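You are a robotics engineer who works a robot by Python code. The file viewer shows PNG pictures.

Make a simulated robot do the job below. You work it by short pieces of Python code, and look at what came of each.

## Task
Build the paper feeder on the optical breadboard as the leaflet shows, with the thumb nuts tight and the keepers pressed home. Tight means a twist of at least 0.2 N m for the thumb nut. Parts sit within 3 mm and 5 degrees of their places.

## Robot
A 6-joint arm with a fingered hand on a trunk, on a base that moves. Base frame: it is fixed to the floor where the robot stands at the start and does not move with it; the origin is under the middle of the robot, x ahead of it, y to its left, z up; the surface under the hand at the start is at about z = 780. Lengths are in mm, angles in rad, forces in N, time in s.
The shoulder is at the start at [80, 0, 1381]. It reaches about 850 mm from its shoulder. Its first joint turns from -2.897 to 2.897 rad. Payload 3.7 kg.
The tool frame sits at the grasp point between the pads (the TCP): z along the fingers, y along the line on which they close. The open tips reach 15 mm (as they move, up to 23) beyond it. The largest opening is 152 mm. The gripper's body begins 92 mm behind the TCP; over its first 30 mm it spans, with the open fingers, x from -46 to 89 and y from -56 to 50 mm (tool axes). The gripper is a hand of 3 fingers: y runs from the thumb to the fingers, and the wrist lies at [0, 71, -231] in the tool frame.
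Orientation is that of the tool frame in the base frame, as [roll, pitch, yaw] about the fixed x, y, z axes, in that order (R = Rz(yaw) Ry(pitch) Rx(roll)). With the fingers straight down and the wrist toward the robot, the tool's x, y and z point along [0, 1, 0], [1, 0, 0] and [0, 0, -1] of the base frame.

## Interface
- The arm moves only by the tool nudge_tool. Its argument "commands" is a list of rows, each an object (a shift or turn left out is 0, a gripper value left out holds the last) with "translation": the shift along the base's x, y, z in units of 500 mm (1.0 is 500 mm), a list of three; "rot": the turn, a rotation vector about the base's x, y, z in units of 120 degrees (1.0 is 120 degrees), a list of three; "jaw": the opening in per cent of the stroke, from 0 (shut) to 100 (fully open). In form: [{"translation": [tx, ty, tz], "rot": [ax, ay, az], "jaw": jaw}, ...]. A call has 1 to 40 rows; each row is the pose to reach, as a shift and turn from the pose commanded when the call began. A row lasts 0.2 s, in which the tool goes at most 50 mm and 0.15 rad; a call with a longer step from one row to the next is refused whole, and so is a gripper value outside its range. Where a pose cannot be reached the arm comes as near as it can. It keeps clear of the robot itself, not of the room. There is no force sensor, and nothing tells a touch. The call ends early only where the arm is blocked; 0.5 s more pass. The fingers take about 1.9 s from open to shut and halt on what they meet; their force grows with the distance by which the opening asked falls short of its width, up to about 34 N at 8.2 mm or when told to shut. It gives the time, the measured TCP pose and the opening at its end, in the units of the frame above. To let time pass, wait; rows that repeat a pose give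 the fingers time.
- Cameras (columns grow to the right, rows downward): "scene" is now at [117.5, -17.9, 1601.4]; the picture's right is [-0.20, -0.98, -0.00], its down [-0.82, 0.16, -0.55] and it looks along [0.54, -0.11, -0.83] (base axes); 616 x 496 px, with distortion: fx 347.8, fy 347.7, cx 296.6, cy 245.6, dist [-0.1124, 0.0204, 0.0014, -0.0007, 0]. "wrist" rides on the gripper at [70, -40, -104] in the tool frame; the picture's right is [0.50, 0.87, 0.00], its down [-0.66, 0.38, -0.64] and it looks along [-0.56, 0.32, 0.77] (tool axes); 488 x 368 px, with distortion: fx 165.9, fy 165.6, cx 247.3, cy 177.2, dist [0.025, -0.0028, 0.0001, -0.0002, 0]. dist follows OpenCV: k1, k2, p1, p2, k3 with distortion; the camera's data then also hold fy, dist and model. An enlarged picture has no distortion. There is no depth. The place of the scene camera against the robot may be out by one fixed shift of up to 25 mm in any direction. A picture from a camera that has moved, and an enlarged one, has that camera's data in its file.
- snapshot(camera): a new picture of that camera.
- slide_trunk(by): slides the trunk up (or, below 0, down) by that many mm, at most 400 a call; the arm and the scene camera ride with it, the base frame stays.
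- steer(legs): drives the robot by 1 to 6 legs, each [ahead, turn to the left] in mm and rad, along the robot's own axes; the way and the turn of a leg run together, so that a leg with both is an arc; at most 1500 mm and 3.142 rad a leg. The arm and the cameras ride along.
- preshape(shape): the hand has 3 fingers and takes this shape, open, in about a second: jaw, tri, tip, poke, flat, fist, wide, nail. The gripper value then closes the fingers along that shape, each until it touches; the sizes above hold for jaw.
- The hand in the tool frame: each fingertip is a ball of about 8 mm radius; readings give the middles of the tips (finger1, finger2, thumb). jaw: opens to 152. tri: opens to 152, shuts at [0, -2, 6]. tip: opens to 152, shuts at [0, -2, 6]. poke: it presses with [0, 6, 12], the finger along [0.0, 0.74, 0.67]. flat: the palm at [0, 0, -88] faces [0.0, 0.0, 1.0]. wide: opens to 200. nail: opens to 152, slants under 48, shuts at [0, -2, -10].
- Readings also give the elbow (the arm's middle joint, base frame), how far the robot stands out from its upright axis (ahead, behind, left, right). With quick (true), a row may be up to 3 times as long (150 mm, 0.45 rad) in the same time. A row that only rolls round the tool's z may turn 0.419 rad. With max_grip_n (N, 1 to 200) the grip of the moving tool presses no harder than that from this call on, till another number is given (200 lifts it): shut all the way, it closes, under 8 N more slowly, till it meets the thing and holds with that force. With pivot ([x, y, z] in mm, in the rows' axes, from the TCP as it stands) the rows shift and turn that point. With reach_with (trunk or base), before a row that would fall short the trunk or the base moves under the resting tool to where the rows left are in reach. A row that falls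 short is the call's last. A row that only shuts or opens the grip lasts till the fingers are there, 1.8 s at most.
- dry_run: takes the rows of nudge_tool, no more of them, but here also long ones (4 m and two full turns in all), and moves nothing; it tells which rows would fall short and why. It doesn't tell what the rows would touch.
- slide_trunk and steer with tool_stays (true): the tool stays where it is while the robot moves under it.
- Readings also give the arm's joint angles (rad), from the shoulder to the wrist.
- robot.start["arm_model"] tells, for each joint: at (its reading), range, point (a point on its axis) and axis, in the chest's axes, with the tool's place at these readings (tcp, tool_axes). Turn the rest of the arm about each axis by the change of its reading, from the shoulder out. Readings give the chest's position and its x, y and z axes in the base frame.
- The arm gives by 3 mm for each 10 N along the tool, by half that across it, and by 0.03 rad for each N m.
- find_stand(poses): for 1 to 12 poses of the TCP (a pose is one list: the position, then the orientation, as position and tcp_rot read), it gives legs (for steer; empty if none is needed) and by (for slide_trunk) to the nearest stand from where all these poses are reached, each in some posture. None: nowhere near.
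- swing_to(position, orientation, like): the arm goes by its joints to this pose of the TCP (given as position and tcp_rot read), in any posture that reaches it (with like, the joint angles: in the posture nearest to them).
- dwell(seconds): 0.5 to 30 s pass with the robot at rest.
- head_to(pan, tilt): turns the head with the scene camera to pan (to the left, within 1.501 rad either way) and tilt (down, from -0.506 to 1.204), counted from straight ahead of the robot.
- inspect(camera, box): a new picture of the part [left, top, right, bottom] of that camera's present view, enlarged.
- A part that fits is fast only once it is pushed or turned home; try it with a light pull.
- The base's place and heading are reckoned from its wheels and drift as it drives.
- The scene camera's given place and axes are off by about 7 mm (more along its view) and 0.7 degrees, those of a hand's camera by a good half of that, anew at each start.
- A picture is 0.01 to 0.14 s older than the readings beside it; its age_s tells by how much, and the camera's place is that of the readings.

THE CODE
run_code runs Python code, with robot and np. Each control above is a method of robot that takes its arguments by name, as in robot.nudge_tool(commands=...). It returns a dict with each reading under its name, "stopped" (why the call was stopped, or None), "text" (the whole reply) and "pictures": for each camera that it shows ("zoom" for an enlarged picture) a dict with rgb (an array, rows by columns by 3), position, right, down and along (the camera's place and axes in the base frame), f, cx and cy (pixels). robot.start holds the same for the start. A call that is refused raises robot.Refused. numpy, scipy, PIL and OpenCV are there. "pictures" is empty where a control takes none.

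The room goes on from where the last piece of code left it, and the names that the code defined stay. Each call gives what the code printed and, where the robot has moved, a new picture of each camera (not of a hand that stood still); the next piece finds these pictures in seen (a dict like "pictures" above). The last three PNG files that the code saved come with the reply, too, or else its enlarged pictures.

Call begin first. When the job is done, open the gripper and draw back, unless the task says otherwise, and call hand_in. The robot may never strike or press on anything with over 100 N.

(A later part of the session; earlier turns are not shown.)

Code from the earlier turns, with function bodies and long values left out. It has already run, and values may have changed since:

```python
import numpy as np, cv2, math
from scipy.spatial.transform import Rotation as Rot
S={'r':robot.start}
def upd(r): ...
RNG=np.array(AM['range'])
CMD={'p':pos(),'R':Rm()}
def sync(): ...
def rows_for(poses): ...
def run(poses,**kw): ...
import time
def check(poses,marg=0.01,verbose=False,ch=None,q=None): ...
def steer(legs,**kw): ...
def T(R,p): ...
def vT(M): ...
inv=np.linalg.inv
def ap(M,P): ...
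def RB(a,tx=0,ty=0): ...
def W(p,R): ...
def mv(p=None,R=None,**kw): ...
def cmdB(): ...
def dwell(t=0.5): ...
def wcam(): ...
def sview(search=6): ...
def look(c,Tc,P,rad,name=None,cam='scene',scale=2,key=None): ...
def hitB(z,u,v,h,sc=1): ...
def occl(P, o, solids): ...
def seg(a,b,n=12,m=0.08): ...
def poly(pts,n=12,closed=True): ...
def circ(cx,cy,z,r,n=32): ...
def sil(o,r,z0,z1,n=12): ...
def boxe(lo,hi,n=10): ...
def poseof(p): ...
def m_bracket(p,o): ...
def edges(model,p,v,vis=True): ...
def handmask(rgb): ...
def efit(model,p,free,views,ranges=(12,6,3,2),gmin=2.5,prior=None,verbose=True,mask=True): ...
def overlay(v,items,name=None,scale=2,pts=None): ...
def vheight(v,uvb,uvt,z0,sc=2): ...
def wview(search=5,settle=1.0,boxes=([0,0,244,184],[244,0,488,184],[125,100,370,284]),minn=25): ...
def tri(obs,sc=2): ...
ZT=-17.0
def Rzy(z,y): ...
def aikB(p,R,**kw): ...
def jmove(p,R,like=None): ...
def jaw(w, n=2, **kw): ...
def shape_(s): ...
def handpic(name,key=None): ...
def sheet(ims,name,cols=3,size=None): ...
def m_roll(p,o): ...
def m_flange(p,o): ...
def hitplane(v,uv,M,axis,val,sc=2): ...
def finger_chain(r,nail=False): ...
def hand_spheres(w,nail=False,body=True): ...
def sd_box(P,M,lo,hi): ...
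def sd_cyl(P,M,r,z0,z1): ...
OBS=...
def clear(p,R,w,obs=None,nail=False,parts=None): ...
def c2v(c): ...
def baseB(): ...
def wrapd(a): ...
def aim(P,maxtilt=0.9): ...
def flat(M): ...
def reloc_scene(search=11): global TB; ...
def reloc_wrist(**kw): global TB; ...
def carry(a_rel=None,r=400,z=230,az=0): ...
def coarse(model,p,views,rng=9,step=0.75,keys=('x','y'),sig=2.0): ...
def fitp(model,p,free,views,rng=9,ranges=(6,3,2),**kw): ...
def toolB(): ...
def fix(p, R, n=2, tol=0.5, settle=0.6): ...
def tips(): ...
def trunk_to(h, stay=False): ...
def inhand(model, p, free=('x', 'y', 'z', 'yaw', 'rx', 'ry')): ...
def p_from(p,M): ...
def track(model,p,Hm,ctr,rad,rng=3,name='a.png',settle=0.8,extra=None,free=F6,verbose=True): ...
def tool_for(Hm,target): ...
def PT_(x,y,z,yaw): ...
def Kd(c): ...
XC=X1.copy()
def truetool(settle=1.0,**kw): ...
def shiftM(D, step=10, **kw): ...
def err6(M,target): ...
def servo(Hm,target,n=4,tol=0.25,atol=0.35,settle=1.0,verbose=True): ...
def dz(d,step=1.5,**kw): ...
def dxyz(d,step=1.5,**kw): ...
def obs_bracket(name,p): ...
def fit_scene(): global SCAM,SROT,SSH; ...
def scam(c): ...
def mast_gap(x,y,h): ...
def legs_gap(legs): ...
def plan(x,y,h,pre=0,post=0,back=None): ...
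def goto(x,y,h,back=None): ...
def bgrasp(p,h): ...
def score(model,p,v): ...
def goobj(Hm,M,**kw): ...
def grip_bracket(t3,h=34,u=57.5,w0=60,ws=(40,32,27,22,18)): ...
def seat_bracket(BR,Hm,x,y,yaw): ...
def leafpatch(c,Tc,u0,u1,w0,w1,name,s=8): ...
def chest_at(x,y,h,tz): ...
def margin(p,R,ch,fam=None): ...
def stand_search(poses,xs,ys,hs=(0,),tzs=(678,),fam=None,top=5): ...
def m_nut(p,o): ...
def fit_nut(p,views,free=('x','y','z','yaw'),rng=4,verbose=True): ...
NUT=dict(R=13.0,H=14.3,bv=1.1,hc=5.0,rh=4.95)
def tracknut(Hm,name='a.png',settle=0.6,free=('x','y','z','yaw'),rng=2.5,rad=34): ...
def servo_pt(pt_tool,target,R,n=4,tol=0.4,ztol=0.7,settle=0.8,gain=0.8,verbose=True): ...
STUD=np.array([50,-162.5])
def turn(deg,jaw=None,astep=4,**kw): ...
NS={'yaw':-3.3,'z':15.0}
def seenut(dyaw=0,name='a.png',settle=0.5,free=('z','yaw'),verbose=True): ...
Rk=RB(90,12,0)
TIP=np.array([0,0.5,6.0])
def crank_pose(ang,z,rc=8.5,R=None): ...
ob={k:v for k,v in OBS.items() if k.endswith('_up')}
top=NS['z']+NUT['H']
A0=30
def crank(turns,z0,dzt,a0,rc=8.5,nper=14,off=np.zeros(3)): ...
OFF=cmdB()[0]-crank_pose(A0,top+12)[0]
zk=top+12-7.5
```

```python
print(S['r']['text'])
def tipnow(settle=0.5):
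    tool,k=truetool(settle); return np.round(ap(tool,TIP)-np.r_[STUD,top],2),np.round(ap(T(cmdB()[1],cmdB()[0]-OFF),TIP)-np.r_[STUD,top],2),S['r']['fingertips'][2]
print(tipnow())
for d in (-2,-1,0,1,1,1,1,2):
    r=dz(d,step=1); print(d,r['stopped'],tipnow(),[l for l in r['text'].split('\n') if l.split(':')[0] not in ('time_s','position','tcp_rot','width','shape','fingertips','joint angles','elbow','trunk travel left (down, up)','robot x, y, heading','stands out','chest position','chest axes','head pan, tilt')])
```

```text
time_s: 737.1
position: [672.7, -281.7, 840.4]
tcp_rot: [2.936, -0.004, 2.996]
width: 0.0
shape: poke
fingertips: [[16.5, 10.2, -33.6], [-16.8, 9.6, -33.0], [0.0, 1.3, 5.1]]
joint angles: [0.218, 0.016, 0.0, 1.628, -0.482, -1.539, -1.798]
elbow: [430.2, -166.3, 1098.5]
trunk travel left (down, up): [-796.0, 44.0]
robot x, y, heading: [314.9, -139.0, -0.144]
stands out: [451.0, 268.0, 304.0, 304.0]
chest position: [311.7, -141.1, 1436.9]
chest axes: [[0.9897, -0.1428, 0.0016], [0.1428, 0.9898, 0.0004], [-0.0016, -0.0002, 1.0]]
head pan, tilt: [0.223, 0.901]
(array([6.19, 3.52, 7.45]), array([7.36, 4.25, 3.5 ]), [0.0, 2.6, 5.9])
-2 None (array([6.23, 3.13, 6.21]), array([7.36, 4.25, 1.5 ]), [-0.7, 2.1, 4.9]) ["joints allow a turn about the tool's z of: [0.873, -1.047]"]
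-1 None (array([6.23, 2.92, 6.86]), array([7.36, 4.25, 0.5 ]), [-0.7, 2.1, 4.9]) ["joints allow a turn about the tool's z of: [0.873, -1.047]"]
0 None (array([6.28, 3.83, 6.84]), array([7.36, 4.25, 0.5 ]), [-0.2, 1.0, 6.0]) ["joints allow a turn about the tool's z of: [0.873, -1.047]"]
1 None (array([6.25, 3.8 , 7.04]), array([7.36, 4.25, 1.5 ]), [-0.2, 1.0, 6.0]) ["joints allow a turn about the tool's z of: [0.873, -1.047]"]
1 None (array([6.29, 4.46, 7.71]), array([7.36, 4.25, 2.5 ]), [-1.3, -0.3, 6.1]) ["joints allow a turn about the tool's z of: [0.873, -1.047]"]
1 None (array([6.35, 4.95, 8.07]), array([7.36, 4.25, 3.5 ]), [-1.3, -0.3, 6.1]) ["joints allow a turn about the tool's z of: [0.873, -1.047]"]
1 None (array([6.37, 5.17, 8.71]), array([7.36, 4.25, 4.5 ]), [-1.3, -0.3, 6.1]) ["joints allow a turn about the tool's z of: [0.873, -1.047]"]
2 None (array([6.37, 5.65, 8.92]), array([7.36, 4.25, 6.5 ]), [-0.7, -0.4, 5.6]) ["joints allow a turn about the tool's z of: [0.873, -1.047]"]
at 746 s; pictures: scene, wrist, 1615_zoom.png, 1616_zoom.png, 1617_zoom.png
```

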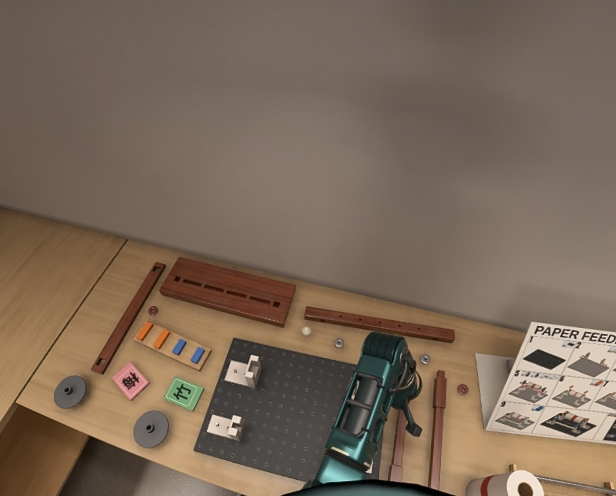

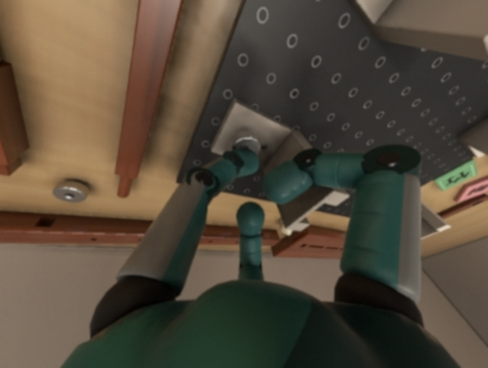

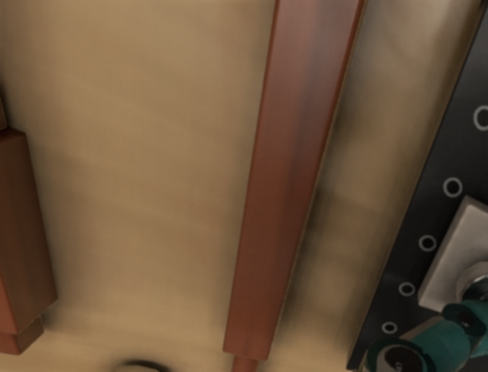

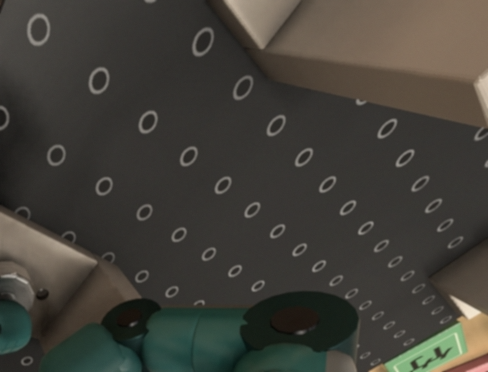

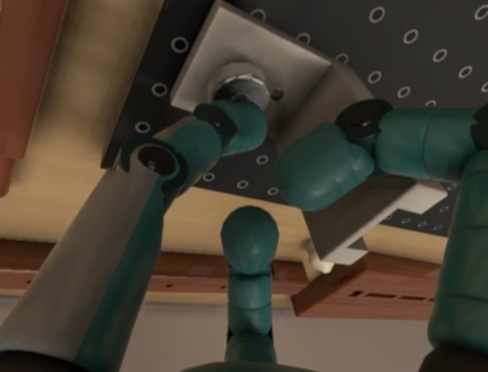

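```python
zk=top+2.5
mv(crank_pose(A0,zk)[0]+OFF,Rk,step=2); seenut(0)
a_=A0
for i in range(4):
    crank(12/360,zk,0,a_,nper=60,off=OFF); a_-=12; seenut(-10)
crank(2-48/360,zk,1.5,a_,nper=18,off=OFF); seenut(0); dz(8); seenut(0);
```

```text
nut z 14.21 yaw -140.1 (276) xy [ 0.   -0.07] tool [ 6.4   2.05 41.64] a 89.7 n 68 w 0.0 r [19.4 19.3  0.9] z [-33.6 -33.    4.4]
nut z 14.17 yaw -140.8 (273) xy [ 0.01 -0.05] tool [ 6.5   1.51 41.02] a 89.8 n 66 w 0.0 r [19.4 19.3  0.9] z [-33.6 -33.    4.4]
nut z 14.17 yaw -147.1 (279) xy [ 0.01 -0.06] tool [ 7.4   0.67 41.16] a 89.8 n 68 w 0.0 r [19.4 19.3  0.8] z [-33.6 -33.    5.4]
nut z 14.11 yaw -155.0 (282) xy [ 0.01 -0.05] tool [ 8.23 -0.11 41.42] a 89.8 n 67 w 0.0 r [19.4 19.3  0.4] z [-33.6 -33.    5.3]
nut z 14.12 yaw -161.8 (291) xy [ 0.01 -0.1 ] tool [ 8.77 -2.11 41.72] a 89.8 n 66 w 0.0 r [19.4 19.3  1.6] z [-33.6 -33.    6.2]
nut z 13.76 yaw -167.4 (288) xy [ 0.   -0.08] tool [ 5.73  0.64 40.36] a 89.8 n 65 w 0.0 r [19.4 19.3  2.1] z [-33.6 -33.    5.2]
nut z 13.68 yaw -167.8 (272) xy [ 0.01 -0.04] tool [ 6.26  3.81 43.68] a 89.7 n 68 w 0.0 r [19.4 19.3  1.5] z [-33.6 -33.    7.5]
at 762 s; pictures: scene, wrist, a.png
```

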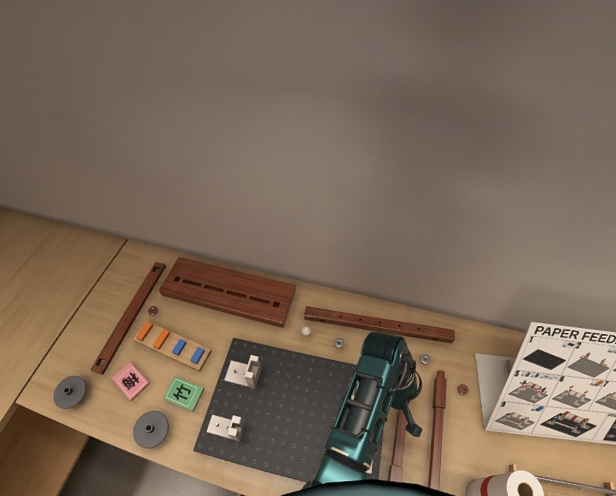

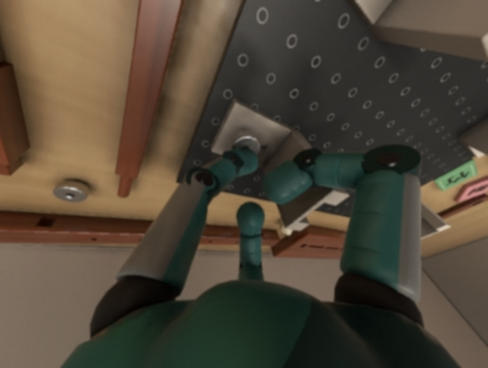

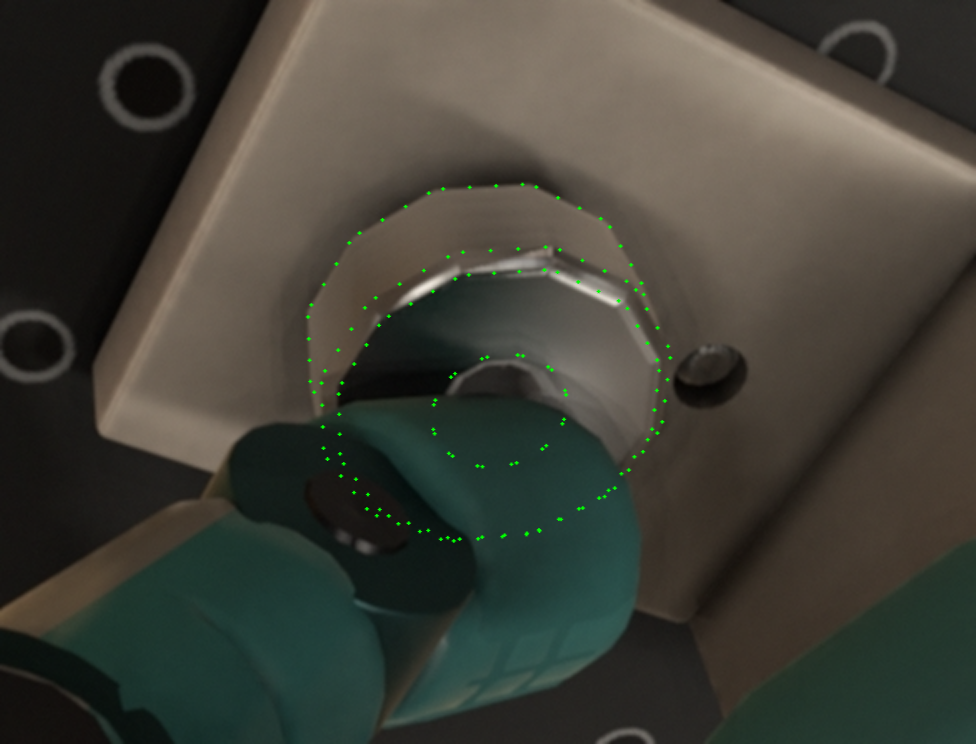

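```python
mv([STUD[0],STUD[1]-5,120],RB(90),step=15); shape_('jaw'); jaw(42,n=3); print(tips())
AC=90
def nut_hand(dzh=14.6,n=2):
    g=np.r_[STUD,NS['z']+dzh]
    return servo_pt(np.zeros(3),g,RB(AC),n=n,tol=0.6,ztol=0.6,settle=0.6,verbose=False)
mv(np.r_[STUD,NS['z']+30],RB(AC),step=15); mv(np.r_[STUD,NS['z']+15],RB(AC),step=5); print(nut_hand()[1])
def strokes(n,half=11,wo=40,wc=18,dzs=0.06,grip=15,ret=True):
    p,R=cmdB(); rz=lambda d: Rot.from_euler('z',d,degrees=True).as_matrix()@R
    ps=[]; jo=100*wo/152; jc=100*wc/152
    for i in range(n):
        pa=p-[0,0,dzs*i]; pb=p-[0,0,dzs*(i+1)]
        ps+=[W(pa,rz(half*0.3))+(jo,),W(pa,rz(half))+(jo,),W(pa,rz(half))+(jo,),W(pa,rz(half))+(jc,),W(pa,rz(half))+(jc,),
             W(pa,rz(half*0.33))+(jc,),W(pb,rz(-half*0.33))+(jc,),W(pb,rz(-half))+(jc,),W(pb,rz(-half))+(jc,),W(pb,rz(-half))+(jo,),W(pb,rz(-half))+(jo,),W(pb,rz(-half*0.35))+(jo,)]
    ps+=[W(pb,R)+(jo,)]
    t0=S['r']['time_s']; r=None
    for i in range(0,len(ps),36):
        r=run(ps[i:i+36] if len(ps)-i>37 else ps[i:],max_grip_n=grip)
        if r['stopped'] or len(ps)-i<=37: break
    return r['time_s']-t0
t0=time.time(); seenut(0)
print(strokes(1)); seenut(-20); print(strokes(1)); seenut(-20); print(strokes(6)); seenut(0); print(time.time()-t0)
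```

```text
w 41.3 r [28.8 28.1 28.3] z [6.2 5.2 6.5]
[ 0.794  0.106 -0.272]
nut z 13.74 yaw -167.7 (447) xy [ 0.01 -0.09] tool [ 0.7   0.13 28.02] a 89.7 n 38 w 41.8 r [29.1 28.9 28.3] z [5.6 6.6 6.5]
4.7999999999999545
nut z 13.56 yaw -192.3 (418) xy [ 0.   -0.04] tool [-0.47 -1.32 27.41] a 89.7 n 39 w 42.3 r [27.6 27.8 28.1] z [5.3 6.2 5.9]
5.0
nut z 13.64 yaw -211.3 (432) xy [-0.01 -0.1 ] tool [-0.02 -0.9  28.03] a 89.6 n 39 w 39.5 r [27.6 27.8 28.1] z [5.3 6.2 5.9]
25.600000000000023
nut z 13.24 yaw -215.9 (441) xy [-0.   -0.09] tool [ 0.53 -0.35 27.74] a 89.6 n 37 w 40.1 r [27.6 28.1 28.1] z [5.3 5.7 5.9]
86.05314707756042
at 810 s; pictures: scene, wrist, a.png
```

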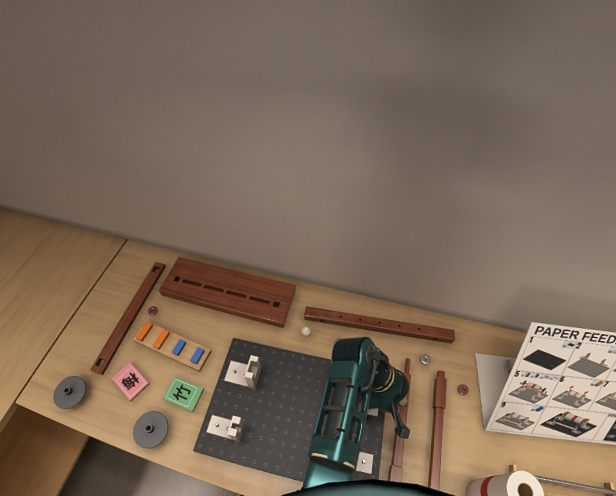

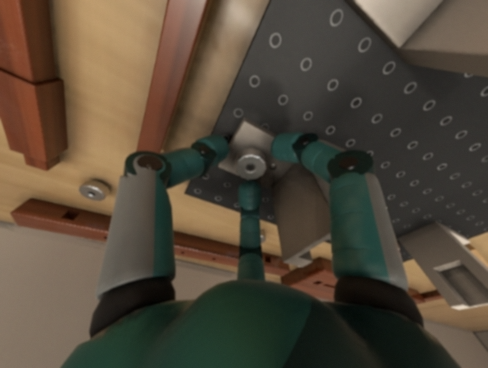

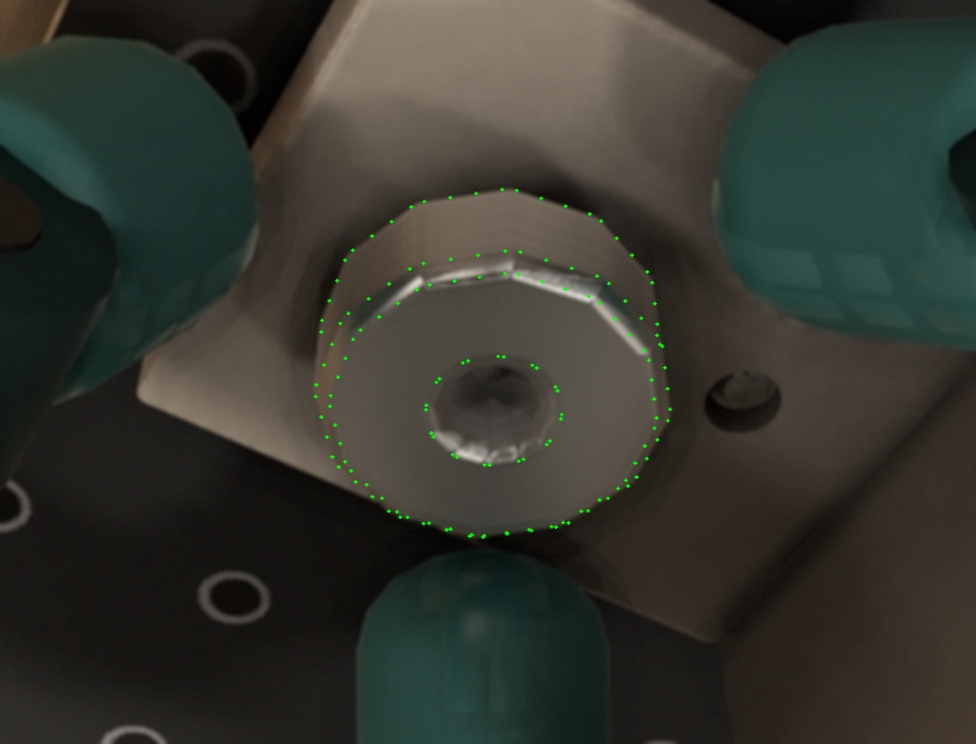

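```python
def rundown(zstop=10.35,maxb=6,nb=12,half=11):
    for b in range(maxb):
        z0=NS['z']
        if z0<zstop: break
        n=int(np.clip((z0-zstop+0.2)/(half*2*0.93/360),3,nb))
        nut_hand(max(14.6,25.6-NS['z']),n=1); strokes(n,half=half,dzs=half*2/380)
        if S['r']['stopped']: break
        seenut(0)
        if z0-NS['z']<0.25*n*half*2/360: print('little progress'); break
t0=time.time(); rundown(maxb=3); print(time.time()-t0)
```

```text
nut z 12.54 yaw -229.0 (412) xy [ 0.01 -0.08] tool [-0.4  -0.69 26.81] a 89.7 n 39 w 40.4 r [27.6 28.2 28.1] z [5.3 6.6 5.9]
nut z 11.82 yaw -239.8 (451) xy [ 0.   -0.06] tool [-0.33  0.4  26.39] a 89.8 n 39 w 40.9 r [28.2 29.1 28.1] z [5.4 6.2 5.9]
nut z 11.04 yaw -223.0 (447) xy [-0.   -0.02] tool [ 0.36  0.06 25.64] a 89.9 n 39 w 38.4 r [28.  27.9 28.1] z [7.5 5.3 5.9]
307.1076352596283
at 969 s; pictures: scene, wrist, a.png
```

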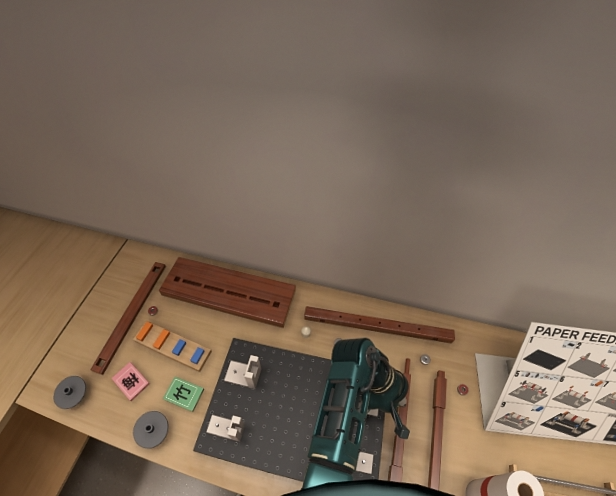

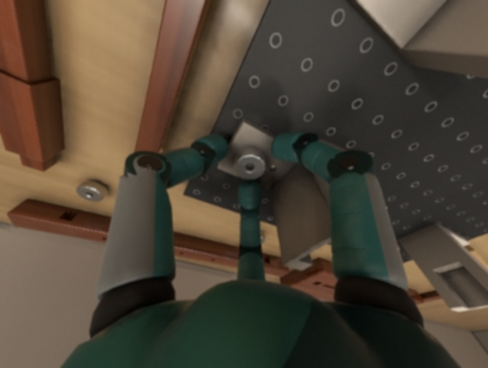

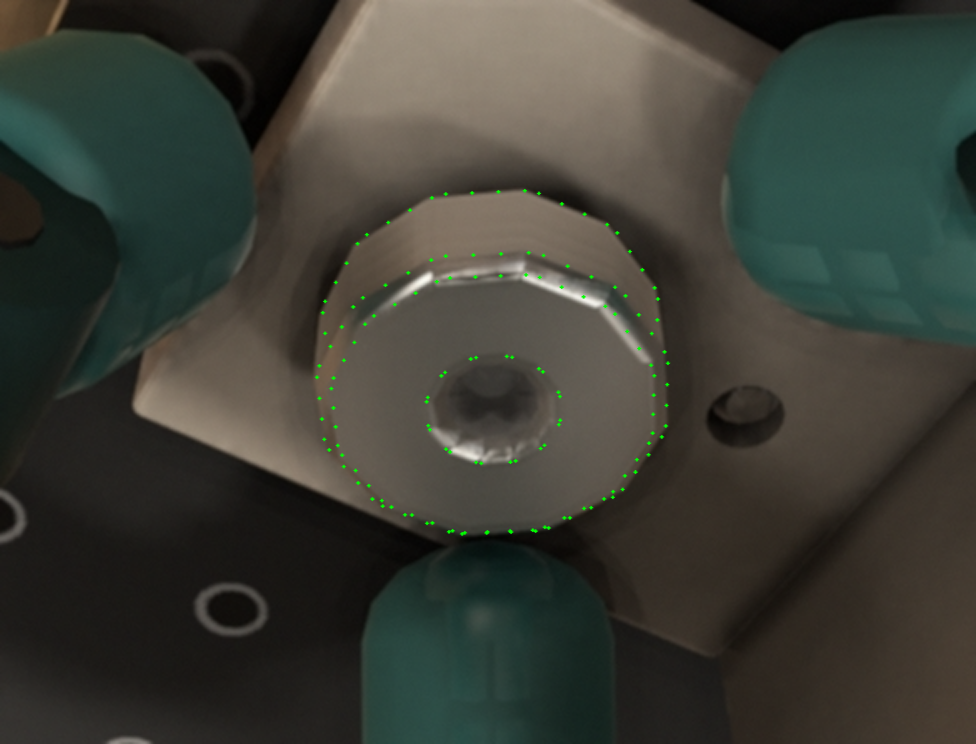

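```python
rundown(zstop=10.5,maxb=1)
def single(n=14,half=11,grip=15,wc=18):
    out=[]
    for i in range(n):
        y0=NS['yaw']; strokes(1,half=half,grip=grip,wc=wc,dzs=0.0); seenut(-12); d=(NS['yaw']-y0+26)%30-26; out.append(round(d,1)); NS['yaw']=y0+d
        if d>-half*0.9: break
    print(out); return out
nut_hand(max(14.6,25.6-NS['z']),n=1); single();
```

```text
nut z 10.69 yaw -227.9 (426) xy [ 0.01 -0.07] tool [-0.22  0.11 25.13] a 89.6 n 39 w 40.1 r [27.8 27.9 28.1] z [6.1 5.3 5.9]
nut z 10.66 yaw -228.4 (445) xy [ 0.01 -0.07] tool [-0.24  0.17 25.65] a 89.8 n 39 w 40.6 r [28.4 27.6 28.1] z [6.3 6.2 5.9]
[-0.5]
at 1028 s; pictures: scene, wrist, a.png
```

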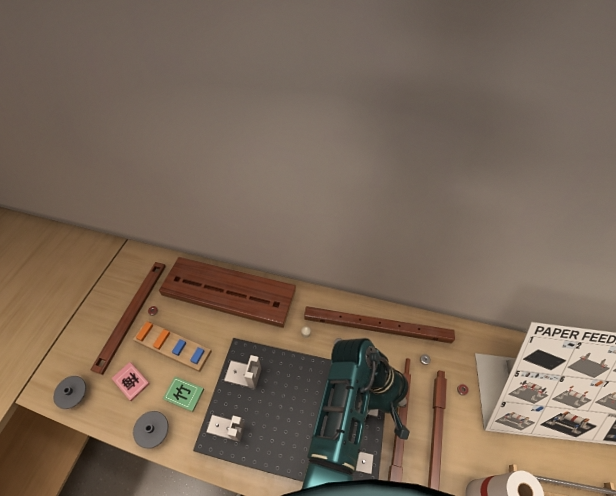

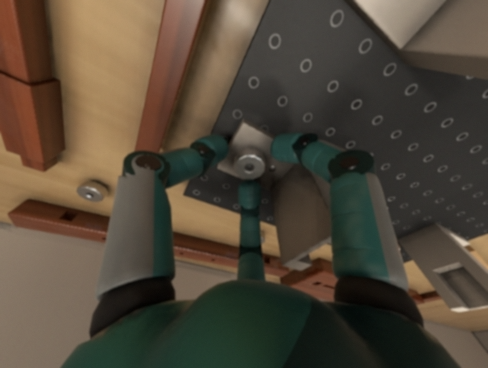

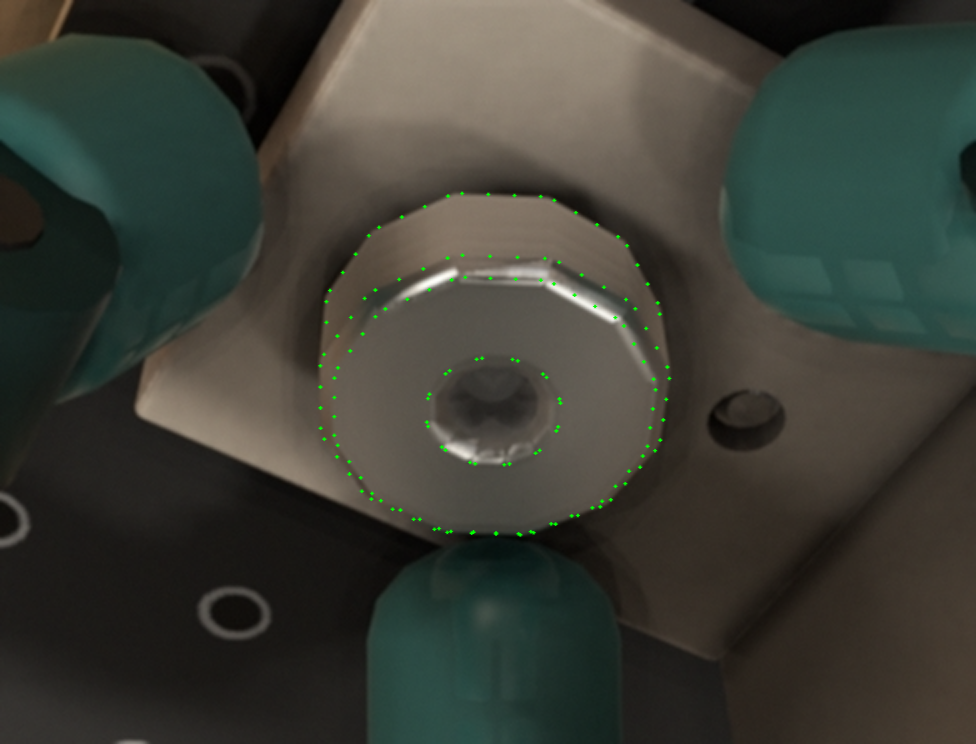

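```python
NUT['H']=15.0; NUT['hc']=5.7; NS['z']-=0.7
def yawB(tool): return np.degrees(np.arctan2(tool[1,1],tool[0,1]))
def torque_stroke(grip=200,wc=16,half=11):
    y0=NS['yaw']
    turn(half,astep=6); t0_,_=truetool(0.6)
    jaw(wc,n=3,max_grip_n=grip); t1_,_=truetool(0.5); a=tips()
    turn(-2*half,astep=2.5); t2_,_=truetool(0.7); b=tips(); f2=np.array(S['r']['fingertips'])
    jaw(42,n=3); t3_,_=truetool(0.7)
    turn(half,astep=6); seenut(-3,verbose=False); d=(NS['yaw']-y0+24)%30-24; NS['yaw']=y0+d
    sb=yawB(t2_)-yawB(t3_)
    print('yaw open %.2f shut %.2f end %.2f freed %.2f springback %.2f deg = %.2f Nm; nut turned %.1f z %.2f'%(yawB(t0_),yawB(t1_),yawB(t2_),yawB(t3_),sb,np.radians(sb)/0.03,d,NS['z']),'|',b,np.round(np.degrees(np.arctan2(f2[:,1],f2[:,0])),1))
    return d,sb
seenut(0)
torque_stroke(15,18); torque_stroke(200,16); torque_stroke(200,0);
```

```text
nut z 9.88 yaw -231.6 (443) xy [ 0.01 -0.  ] tool [-0.2   0.17 25.64] a 89.8 n 39 w 41.0 r [28.4 27.6 28.1] z [6.3 6.2 5.9]
yaw open 100.55 shut 100.54 end 79.24 freed 78.85 springback 0.39 deg = 0.23 Nm; nut turned 3.2 z 9.97 | w 27.1 r [18.4 17.5 19.5] z [4.7 3.6 4.8] [ 31.9 149.  -90.9]
yaw open 100.88 shut 100.87 end 79.28 freed 78.86 springback 0.42 deg = 0.24 Nm; nut turned -9.1 z 9.88 | w 25.0 r [18.9 18.4 17.1] z [5.8 4.4 4.7] [ 29.6 149.3 -90.7]
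yaw open 100.56 shut 100.58 end 79.50 freed 79.00 springback 0.51 deg = 0.29 Nm; nut turned -15.4 z 9.90 | w 23.0 r [18.7 16.7 18.1] z [5.3 5.1 4.4] [ 30.1 152.5 -88.7]
at 1060 s; pictures: scene, wrist, a.png
```

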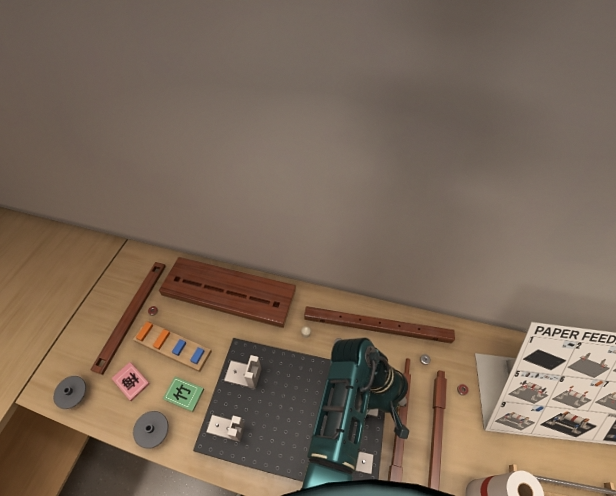

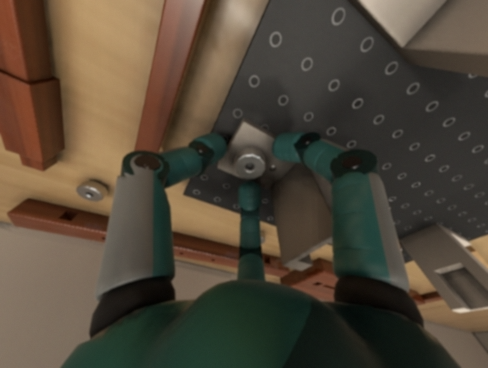

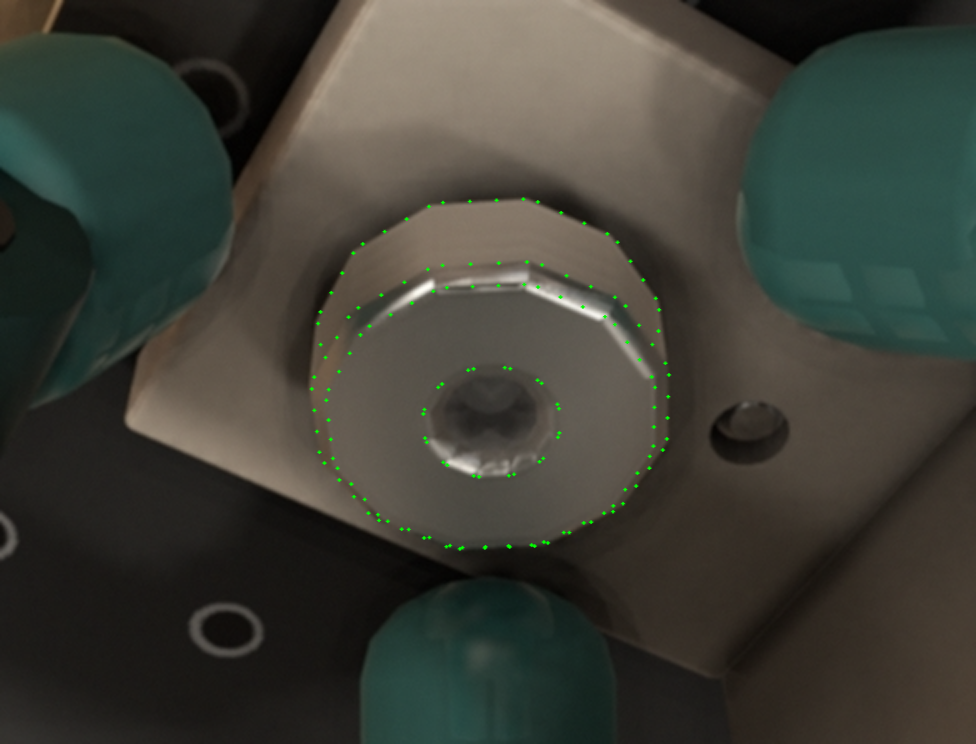

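```python
for i in range(6):
    d,sb=torque_stroke(200,0)
    if abs(d)<2.0 and i>0: break
```

```text
yaw open 100.63 shut 100.67 end 79.49 freed 78.87 springback 0.63 deg = 0.36 Nm; nut turned -6.5 z 9.98 | w 20.5 r [18.3 18.6 15.5] z [5.9 5.7 5.1] [ 29.8 152.5 -92.6]
yaw open 100.71 shut 100.74 end 79.62 freed 78.97 springback 0.66 deg = 0.38 Nm; nut turned -6.7 z 9.95 | w 23.6 r [20.9 15.9 14.7] z [4.2 4.1 5.6] [ 31.1 148.6 -90.4]
yaw open 100.92 shut 100.83 end 79.33 freed 78.67 springback 0.66 deg = 0.38 Nm; nut turned -7.5 z 9.96 | w 21.2 r [18.7 15.7 17.2] z [6.2 4.9 4.6] [ 33.4 148.  -89.3]
yaw open 100.71 shut 100.73 end 79.37 freed 78.76 springback 0.61 deg = 0.35 Nm; nut turned -7.7 z 9.92 | w 22.0 r [17.8 17.8 16.1] z [5.4 4.6 5.1] [ 29.6 150.  -89.3]
yaw open 100.69 shut 100.82 end 79.59 freed 78.89 springback 0.69 deg = 0.40 Nm; nut turned -0.7 z 9.89 | w 20.8 r [17.7 18.3 15.4] z [5.3 5.  4.7] [ 28.7 149.1 -91.1]
at 1111 s; pictures: scene, wrist, a.png
```

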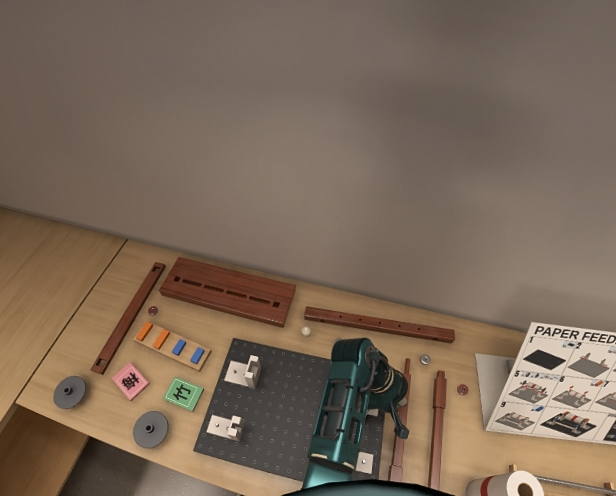

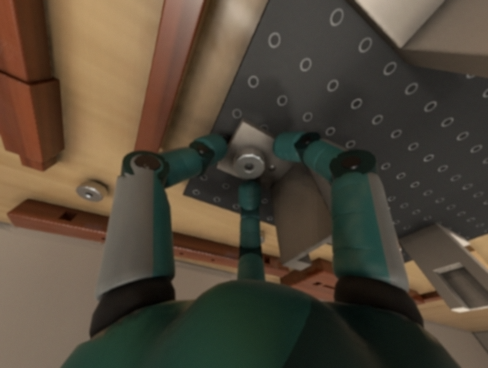

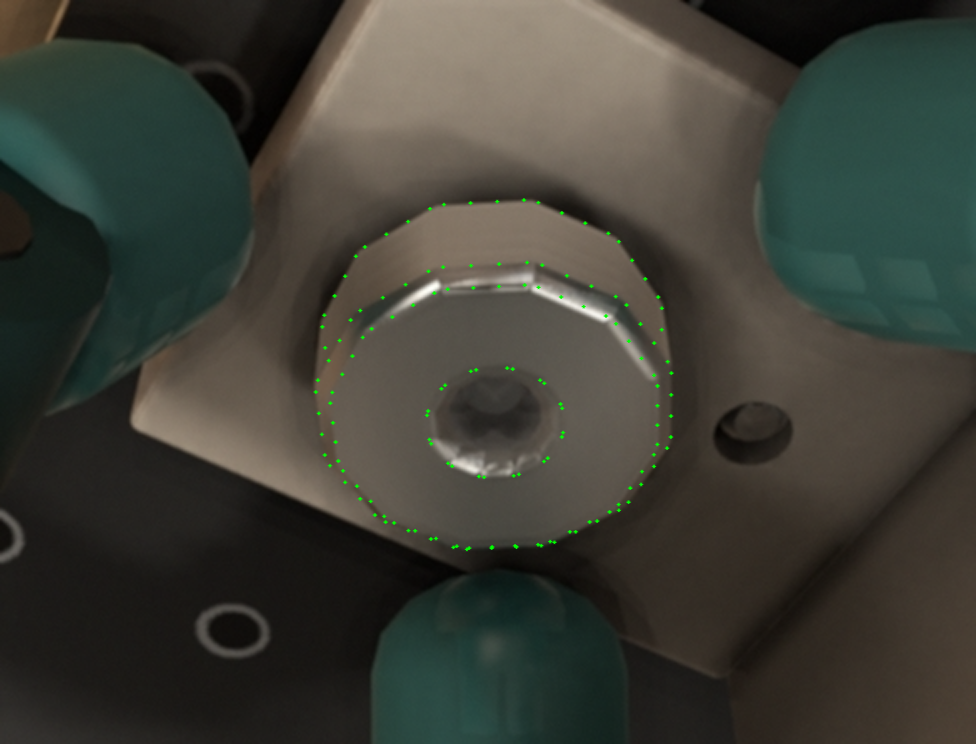

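```python
def pick_nut(xy,a,hover=45,zg=-1.2):
    R=RB(a); mv([xy[0],xy[1],hover],R,jaw=100*42/152,step=20)
    c,Tc,n=wview(); v=look(c,Tc,[xy[0],xy[1],-8],36,None,'wrist'); q=fit_nut(dict(NUT,x=xy[0],y=xy[1],z=ZT,yaw=0,rx=0,ry=0),[v],free=('x','y','yaw'),rng=6)
    overlay(v,[(m_nut,q)],'b.png')
    d=((q['yaw']+15)-a+15)%30-15; R=RB(a+d); g=np.array([q['x'],q['y'],zg])
    mv(g+[0,0,14],R,step=10); servo_pt(np.zeros(3),g+[0,0,14],R,n=2,tol=0.7,ztol=1,settle=0.6,verbose=False); dz(-14,step=4)
    tool,e=servo_pt(np.zeros(3),g,R,n=2,tol=1.0,ztol=0.8,settle=0.6)
    for w in (32,26,22,18): jaw(w,max_grip_n=200); dwell(0.5)
    print(tips()); Hm=inv(tool)@poseof(q)
    dz(12,step=4); q,Hm,tool,n,v=tracknut(Hm); print('in hand',vT(Hm),tips()); return Hm
def place_nut(Hm,half=11):
    R=RB(AC+half); mv(np.r_[STUD,100],R); mv(np.r_[STUD,52],R,step=15)
    reloc_wrist(); q,Hm,tool,n,v=tracknut(Hm); print('in hand',vT(Hm),tips())
    HN=Hm[:3,3].copy(); d=np.array([-0.5,0.31,0.8]); t=-(HN[:2]@d[:2])/(d[:2]@d[:2]); HN=HN+d*np.clip(0.5*t,-1.2,1.2); print('HN',HN)
    tool,e=servo_pt(HN,np.r_[STUD,23.5],R,n=3,tol=0.6,ztol=1)
    zc=ap(tool,HN)[2]
    for zt in (20,17,14.5,12):
        dz(zt-zc,step=1); zc=zt; tool,k=truetool(0.6); P=ap(tool,HN); print(zt,np.round(P-np.r_[STUD,0],2))
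        if P[2]-zt>2.0 and zt>15: print('catch'); return False
    NS['z']=14.2; NS['yaw']=p_from(NUT,tool@Hm)['yaw']; seenut(0); return True
dz(85,step=20); mv([150,-290,120],RB(110)); trunk_to(610); print(aikB([189,-290.6,-1],RB(110)),aikB([189,-290.6,45],RB(125)),aikB([189,-290.6,-1],RB(95)))
Hm=pick_nut((189,-290.6),110)
```

```text
[array([ 0.358,  0.452,  0.   ,  0.909, -0.635, -0.965, -2.015])] [array([ 0.391,  0.365,  0.   ,  1.231, -0.417, -1.021, -2.46 ])] [array([ 0.335,  0.526,  0.   ,  0.777, -0.72 , -1.095, -1.722])]
nut 342 {'x': 191.16, 'y': -291.64, 'yaw': 4.93}
 servo 0 [-0.58  0.93  0.06] [0.03 0.01 0.03]
 servo 0 [ 0.77  0.01 -0.24] [0.03 0.01 0.03]
w 25.4 r [17.2 17.4 18.3] z [4.4 4.3 5.5]
nut 210 {'x': 190.61, 'y': -291.76, 'z': -5.06, 'yaw': 7.52}
in hand [-0.011 -0.345 15.211  0.339 -3.123  0.001] w 25.1 r [17.2 17.4 18.3] z [4.4 4.3 5.5]
at 1132 s; pictures: scene, wrist, b.png, a.png
```

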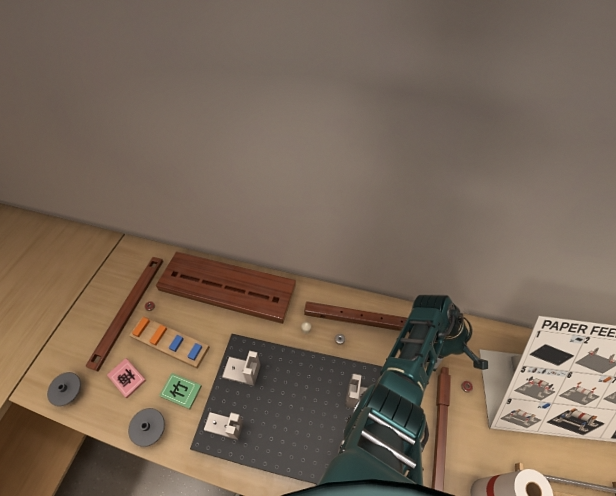

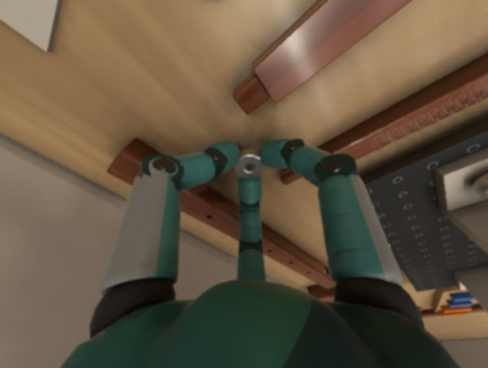

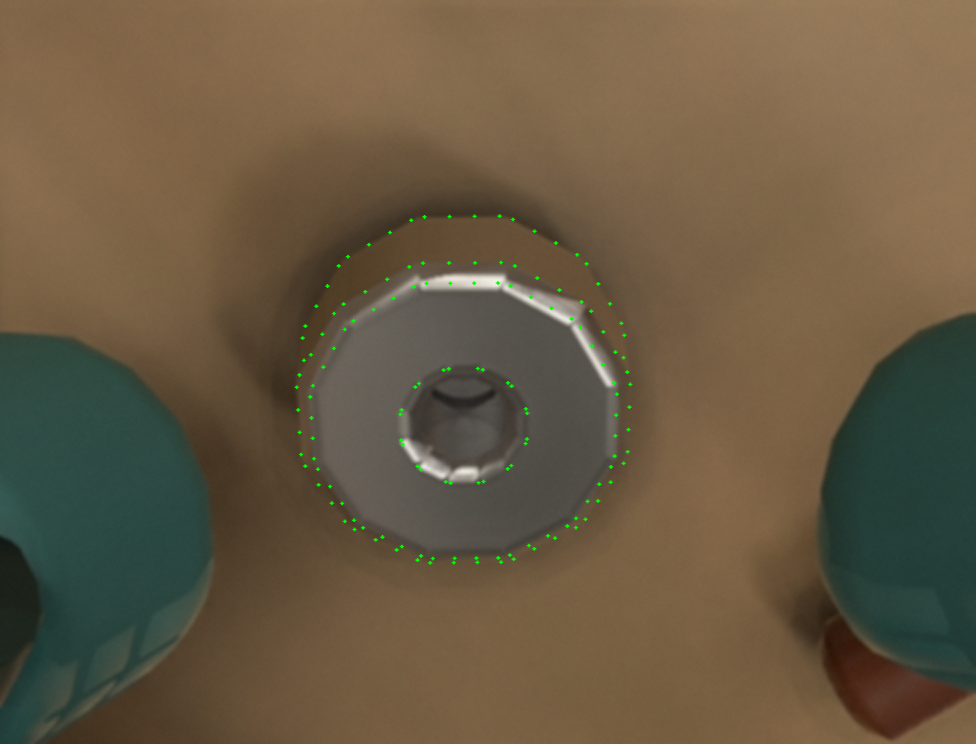

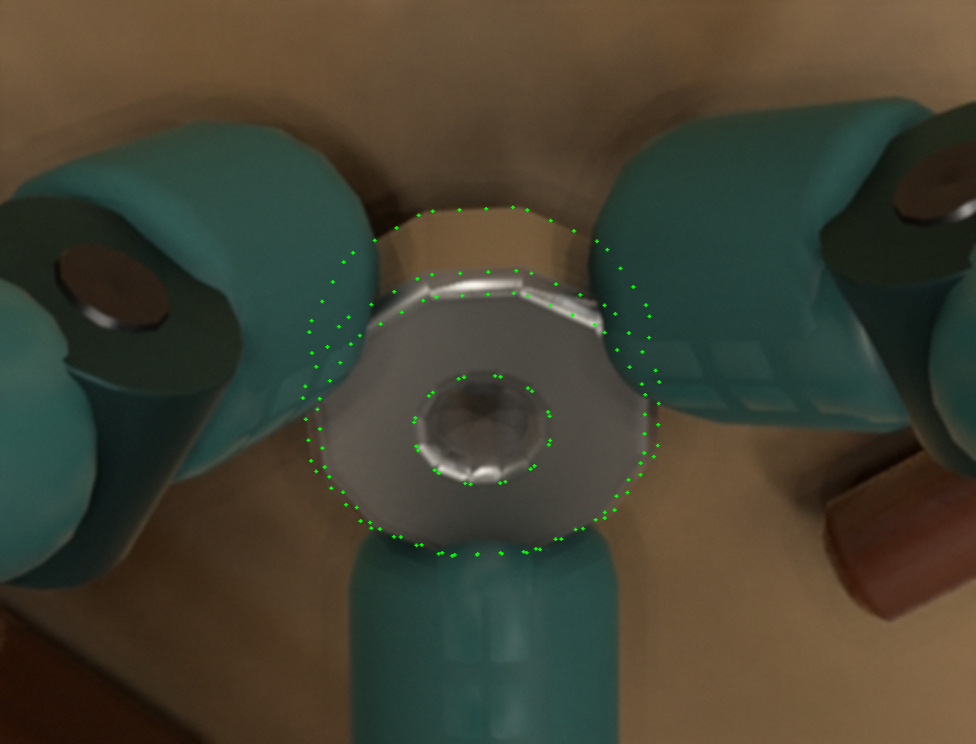

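```python
dz(60,step=20); mv([100,-270,110],RB(110)); trunk_to(660); mv([-60,-200,130],RB(105))
STUD=np.array([-75,-162.5]); AC=90; HALF=15
ok=place_nut(Hm,HALF)
def start_thread(half):
    turn(-2*half); seenut(-2*half+2); dz(2.0); jaw(42,n=3); turn(half,astep=7); seenut(0)
if ok:
    start_thread(HALF)
    nut_hand(15.0); strokes(3,half=HALF); seenut(0)
    torque_stroke(200,0,half=11)
```

```text
time_s: 1139.6
position: [551.4, -303.2, 927.6]
tcp_rot: [-3.141, 0.006, -3.022]
width: 25.4
shape: jaw
fingertips: [[15.0, 8.5, 4.4], [-14.9, 9.0, 4.3], [0.3, -18.3, 5.5]]
joint angles: [0.36, -0.382, 0.0, 2.199, -0.557, -1.391, -2.211]
elbow: [309.8, -104.4, 1127.8]
out of reach, approached as far as the arm can: row 1 (row 1: the arm would meet the robot's body; short by 26.0 mm and 0.0 rad)
joints allow a turn about the tool's z of: [0.873, 0.0]
trunk travel left (down, up): [-818.0, 22.0]
robot x, y, heading: [314.8, -139.0, -0.144]
stands out: [310.0, 268.0, 304.0, 304.0]
chest position: [314.2, -142.4, 1457.3]
chest axes: [[0.9897, -0.143, -0.0002], [0.143, 0.9897, 0.0001], [0.0002, -0.0002, 1.0]]
head pan, tilt: [0.223, 0.901]
time_s: 1140.3
position: [550.4, -303.6, 925.6]
tcp_rot: [-3.141, 0.006, -3.022]
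width: 25.5
shape: jaw
fingertips: [[15.0, 8.5, 4.4], [-14.9, 9.0, 4.3], [0.3, -18.3, 5.5]]
joint angles: [0.36, -0.382, 0.0, 2.196, -0.557, -1.386, -2.208]
elbow: [311.7, -105.9, 1130.1]
out of reach, approached as far as the arm can: row 1 (row 1: the arm would meet the robot's body; short by 11.0 mm and 0.0 rad)
joints allow a turn about the tool's z of: [0.873, 0.0]
trunk travel left (down, up): [-818.0, 22.0]
robot x, y, heading: [314.8, -139.0, -0.144]
stands out: [310.0, 268.0, 304.0, 304.0]
chest position: [314.0, -142.3, 1457.3]
chest axes: [[0.9897, -0.143, -0.0001], [0.143, 0.9897, 0.0], [0.0, -0.0001, 1.0]]
head pan, tilt: [0.223, 0.901]
reloc wrist 76 [ 0.476 -1.135 -0.03 ] -0.0016
nut 261 {'x': -61.47, 'y': -199.88, 'z': 111.97, 'yaw': 4.09}
in hand [ 0.072 -0.466 15.022  0.3   -3.127  0.001] w 25.4 r [17.2 17.4 18.3] z [4.4 4.3 5.5]
HN [-0.058 -0.385 15.231]
 servo 76 [ 13.63 -37.26  88.24] [-0.13  0.29 -0.07]
time_s: 1143.4
position: [550.4, -303.6, 925.4]
tcp_rot: [-3.141, 0.006, -3.022]
width: 25.5
shape: jaw
fingertips: [[15.4, 9.2, 4.5], [-14.9, 9.0, 4.3], [0.3, -18.3, 5.5]]
joint angles: [0.36, -0.382, 0.0, 2.194, -0.557, -1.386, -2.208]
elbow: [308.8, -109.7, 1127.4]
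out of reach, approached as far as the arm can: row 1 (row 1: the arm would meet the robot's body; short by 5.0 mm and 0.0 rad)
joints allow a turn about the tool's z of: [0.873, 0.0]
trunk travel left (down, up): [-818.0, 22.0]
robot x, y, heading: [314.8, -139.0, -0.144]
stands out: [310.0, 268.0, 304.0, 304.0]
chest position: [313.9, -142.3, 1457.3]
chest axes: [[0.9897, -0.143, 0.0], [0.143, 0.9897, 0.0], [0.0, 0.0, 1.0]]
head pan, tilt: [0.223, 0.901]
 servo 76 [ 13.64 -37.26  88.23] [-0.14  0.29 -0.07]
check fail at 0 of 17 [ 533. -223.  757.] s [-0.15  -0.375  0.     1.523 -0.763 -1.18  -1.369] prev [ 0.36  -0.382  0.     2.194 -0.557 -1.386 -2.208] all [array([-0.15 , -0.375,  0.   ,  1.523, -0.763, -1.18 , -1.369]), array([-0.15 , -0.375,  0.   ,  1.523,  2.379,  1.18 ,  1.772]), array([-0.15 ,  0.718,  0.   , -1.052, -2.035, -0.796,  0.474]), array([-0.15 ,  0.718,  0.   , -1.052,  1.107,  0.796, -2.668])]
Traceback (most recent call last):
  File "code85", line 12, in servo_pt
    D[:3,3]=P-D[:3,:3]@P-e*(gain if np.linalg.norm(e)<2 else 1); shiftM(D,step=6)
                                                                 ~~~~~~^^^^^^^^^^
  File "code49", line 7, in shiftM
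    p,R=cmdB(); M=D@T(R,p); return mv(M[:3,3],M[:3,:3],step=step,**kw)
                                   ~~^^^^^^^^^^^^^^^^^^^^^^^^^^^^^^^^^
  File "code18", line 9, in mv
    return move(None if p is None else ap(TB,p),None if R is None else TB[:3,:3]@R,**kw)
  File "code11", line 19, in move
    if chk and not check(ps): raise RuntimeError('unreachable')
                              ^^^^^^^^^^^^^^^^^^^^^^^^^^^^^^^^^
RuntimeError: unreachable
at 1144 s; pictures: scene, wrist, a.png
```

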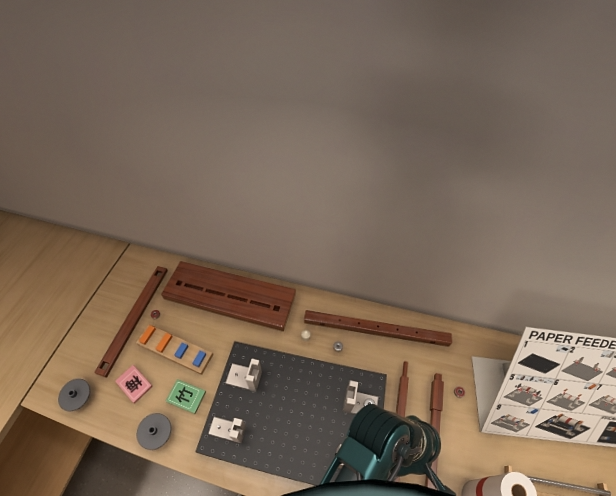

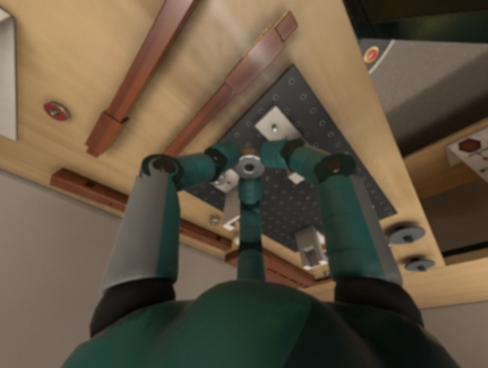

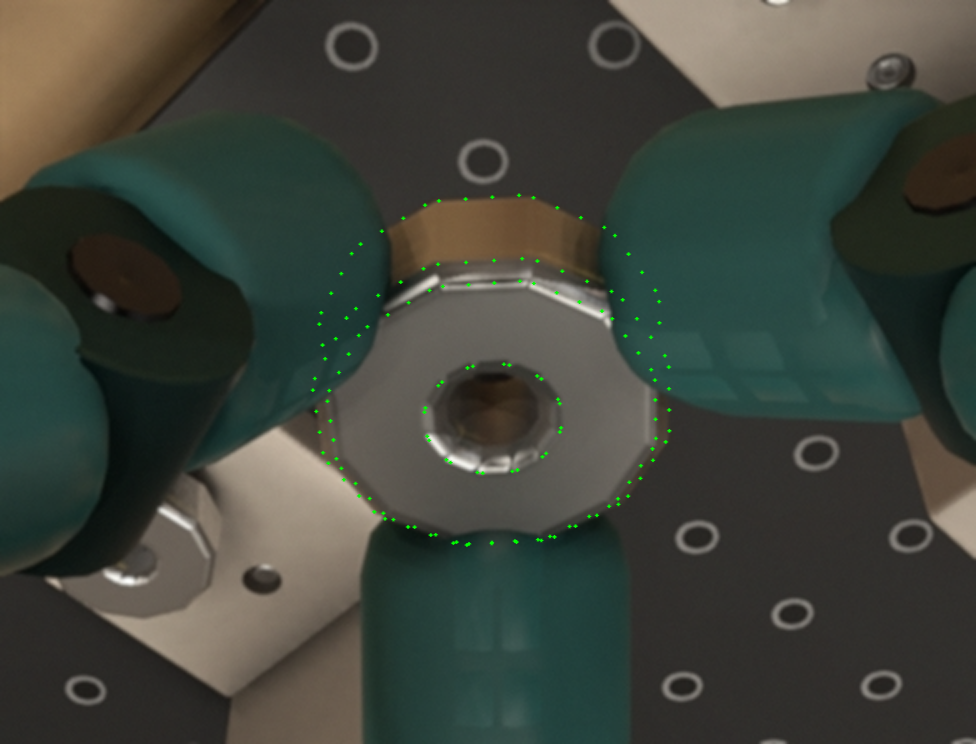

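```python
RNG[1,0]=-0.34
def run(poses,**kw):
    r=None
    for i in range(0,len(poses),40):
        ch=poses[i:i+40]
        r=upd(robot.nudge_tool(commands=rows_for(ch),**kw))
        if r['stopped'] or 'out of reach' in r['text']:
            print('STOPPED',r['stopped']); print(r['text']); dwell(0.8); sync(); raise RuntimeError('move ended early')
        CMD['p']=np.array(ch[-1][0],float); CMD['R']=ch[-1][1]
    return r
dwell(0.8); sync(); print(cmdB()[0], tips())
steer([[-110,0]]); dwell(1.5); sync(); print(baseB(),cmdB()[0])
mv([-90,-200,130],RB(105)); c,Tc,n=reloc_wrist(search=9); print(baseB(),cmdB()[0])
```

```text
[ -61.658 -199.454  126.986] w 25.5 r [17.9 17.4 18.3] z [4.5 4.3 5.5]
[-425.221  -71.198   -0.08 ] [-168.138 -196.745  126.986]
reloc wrist 63 [2.694 1.544 0.08 ] -0.0006
[-427.89   -72.922   -0.047] [ -92.695 -201.545  129.92 ]
at 1150 s; pictures: scene, wrist, 2140_zoom.png, 2141_zoom.png, 2142_zoom.png
```

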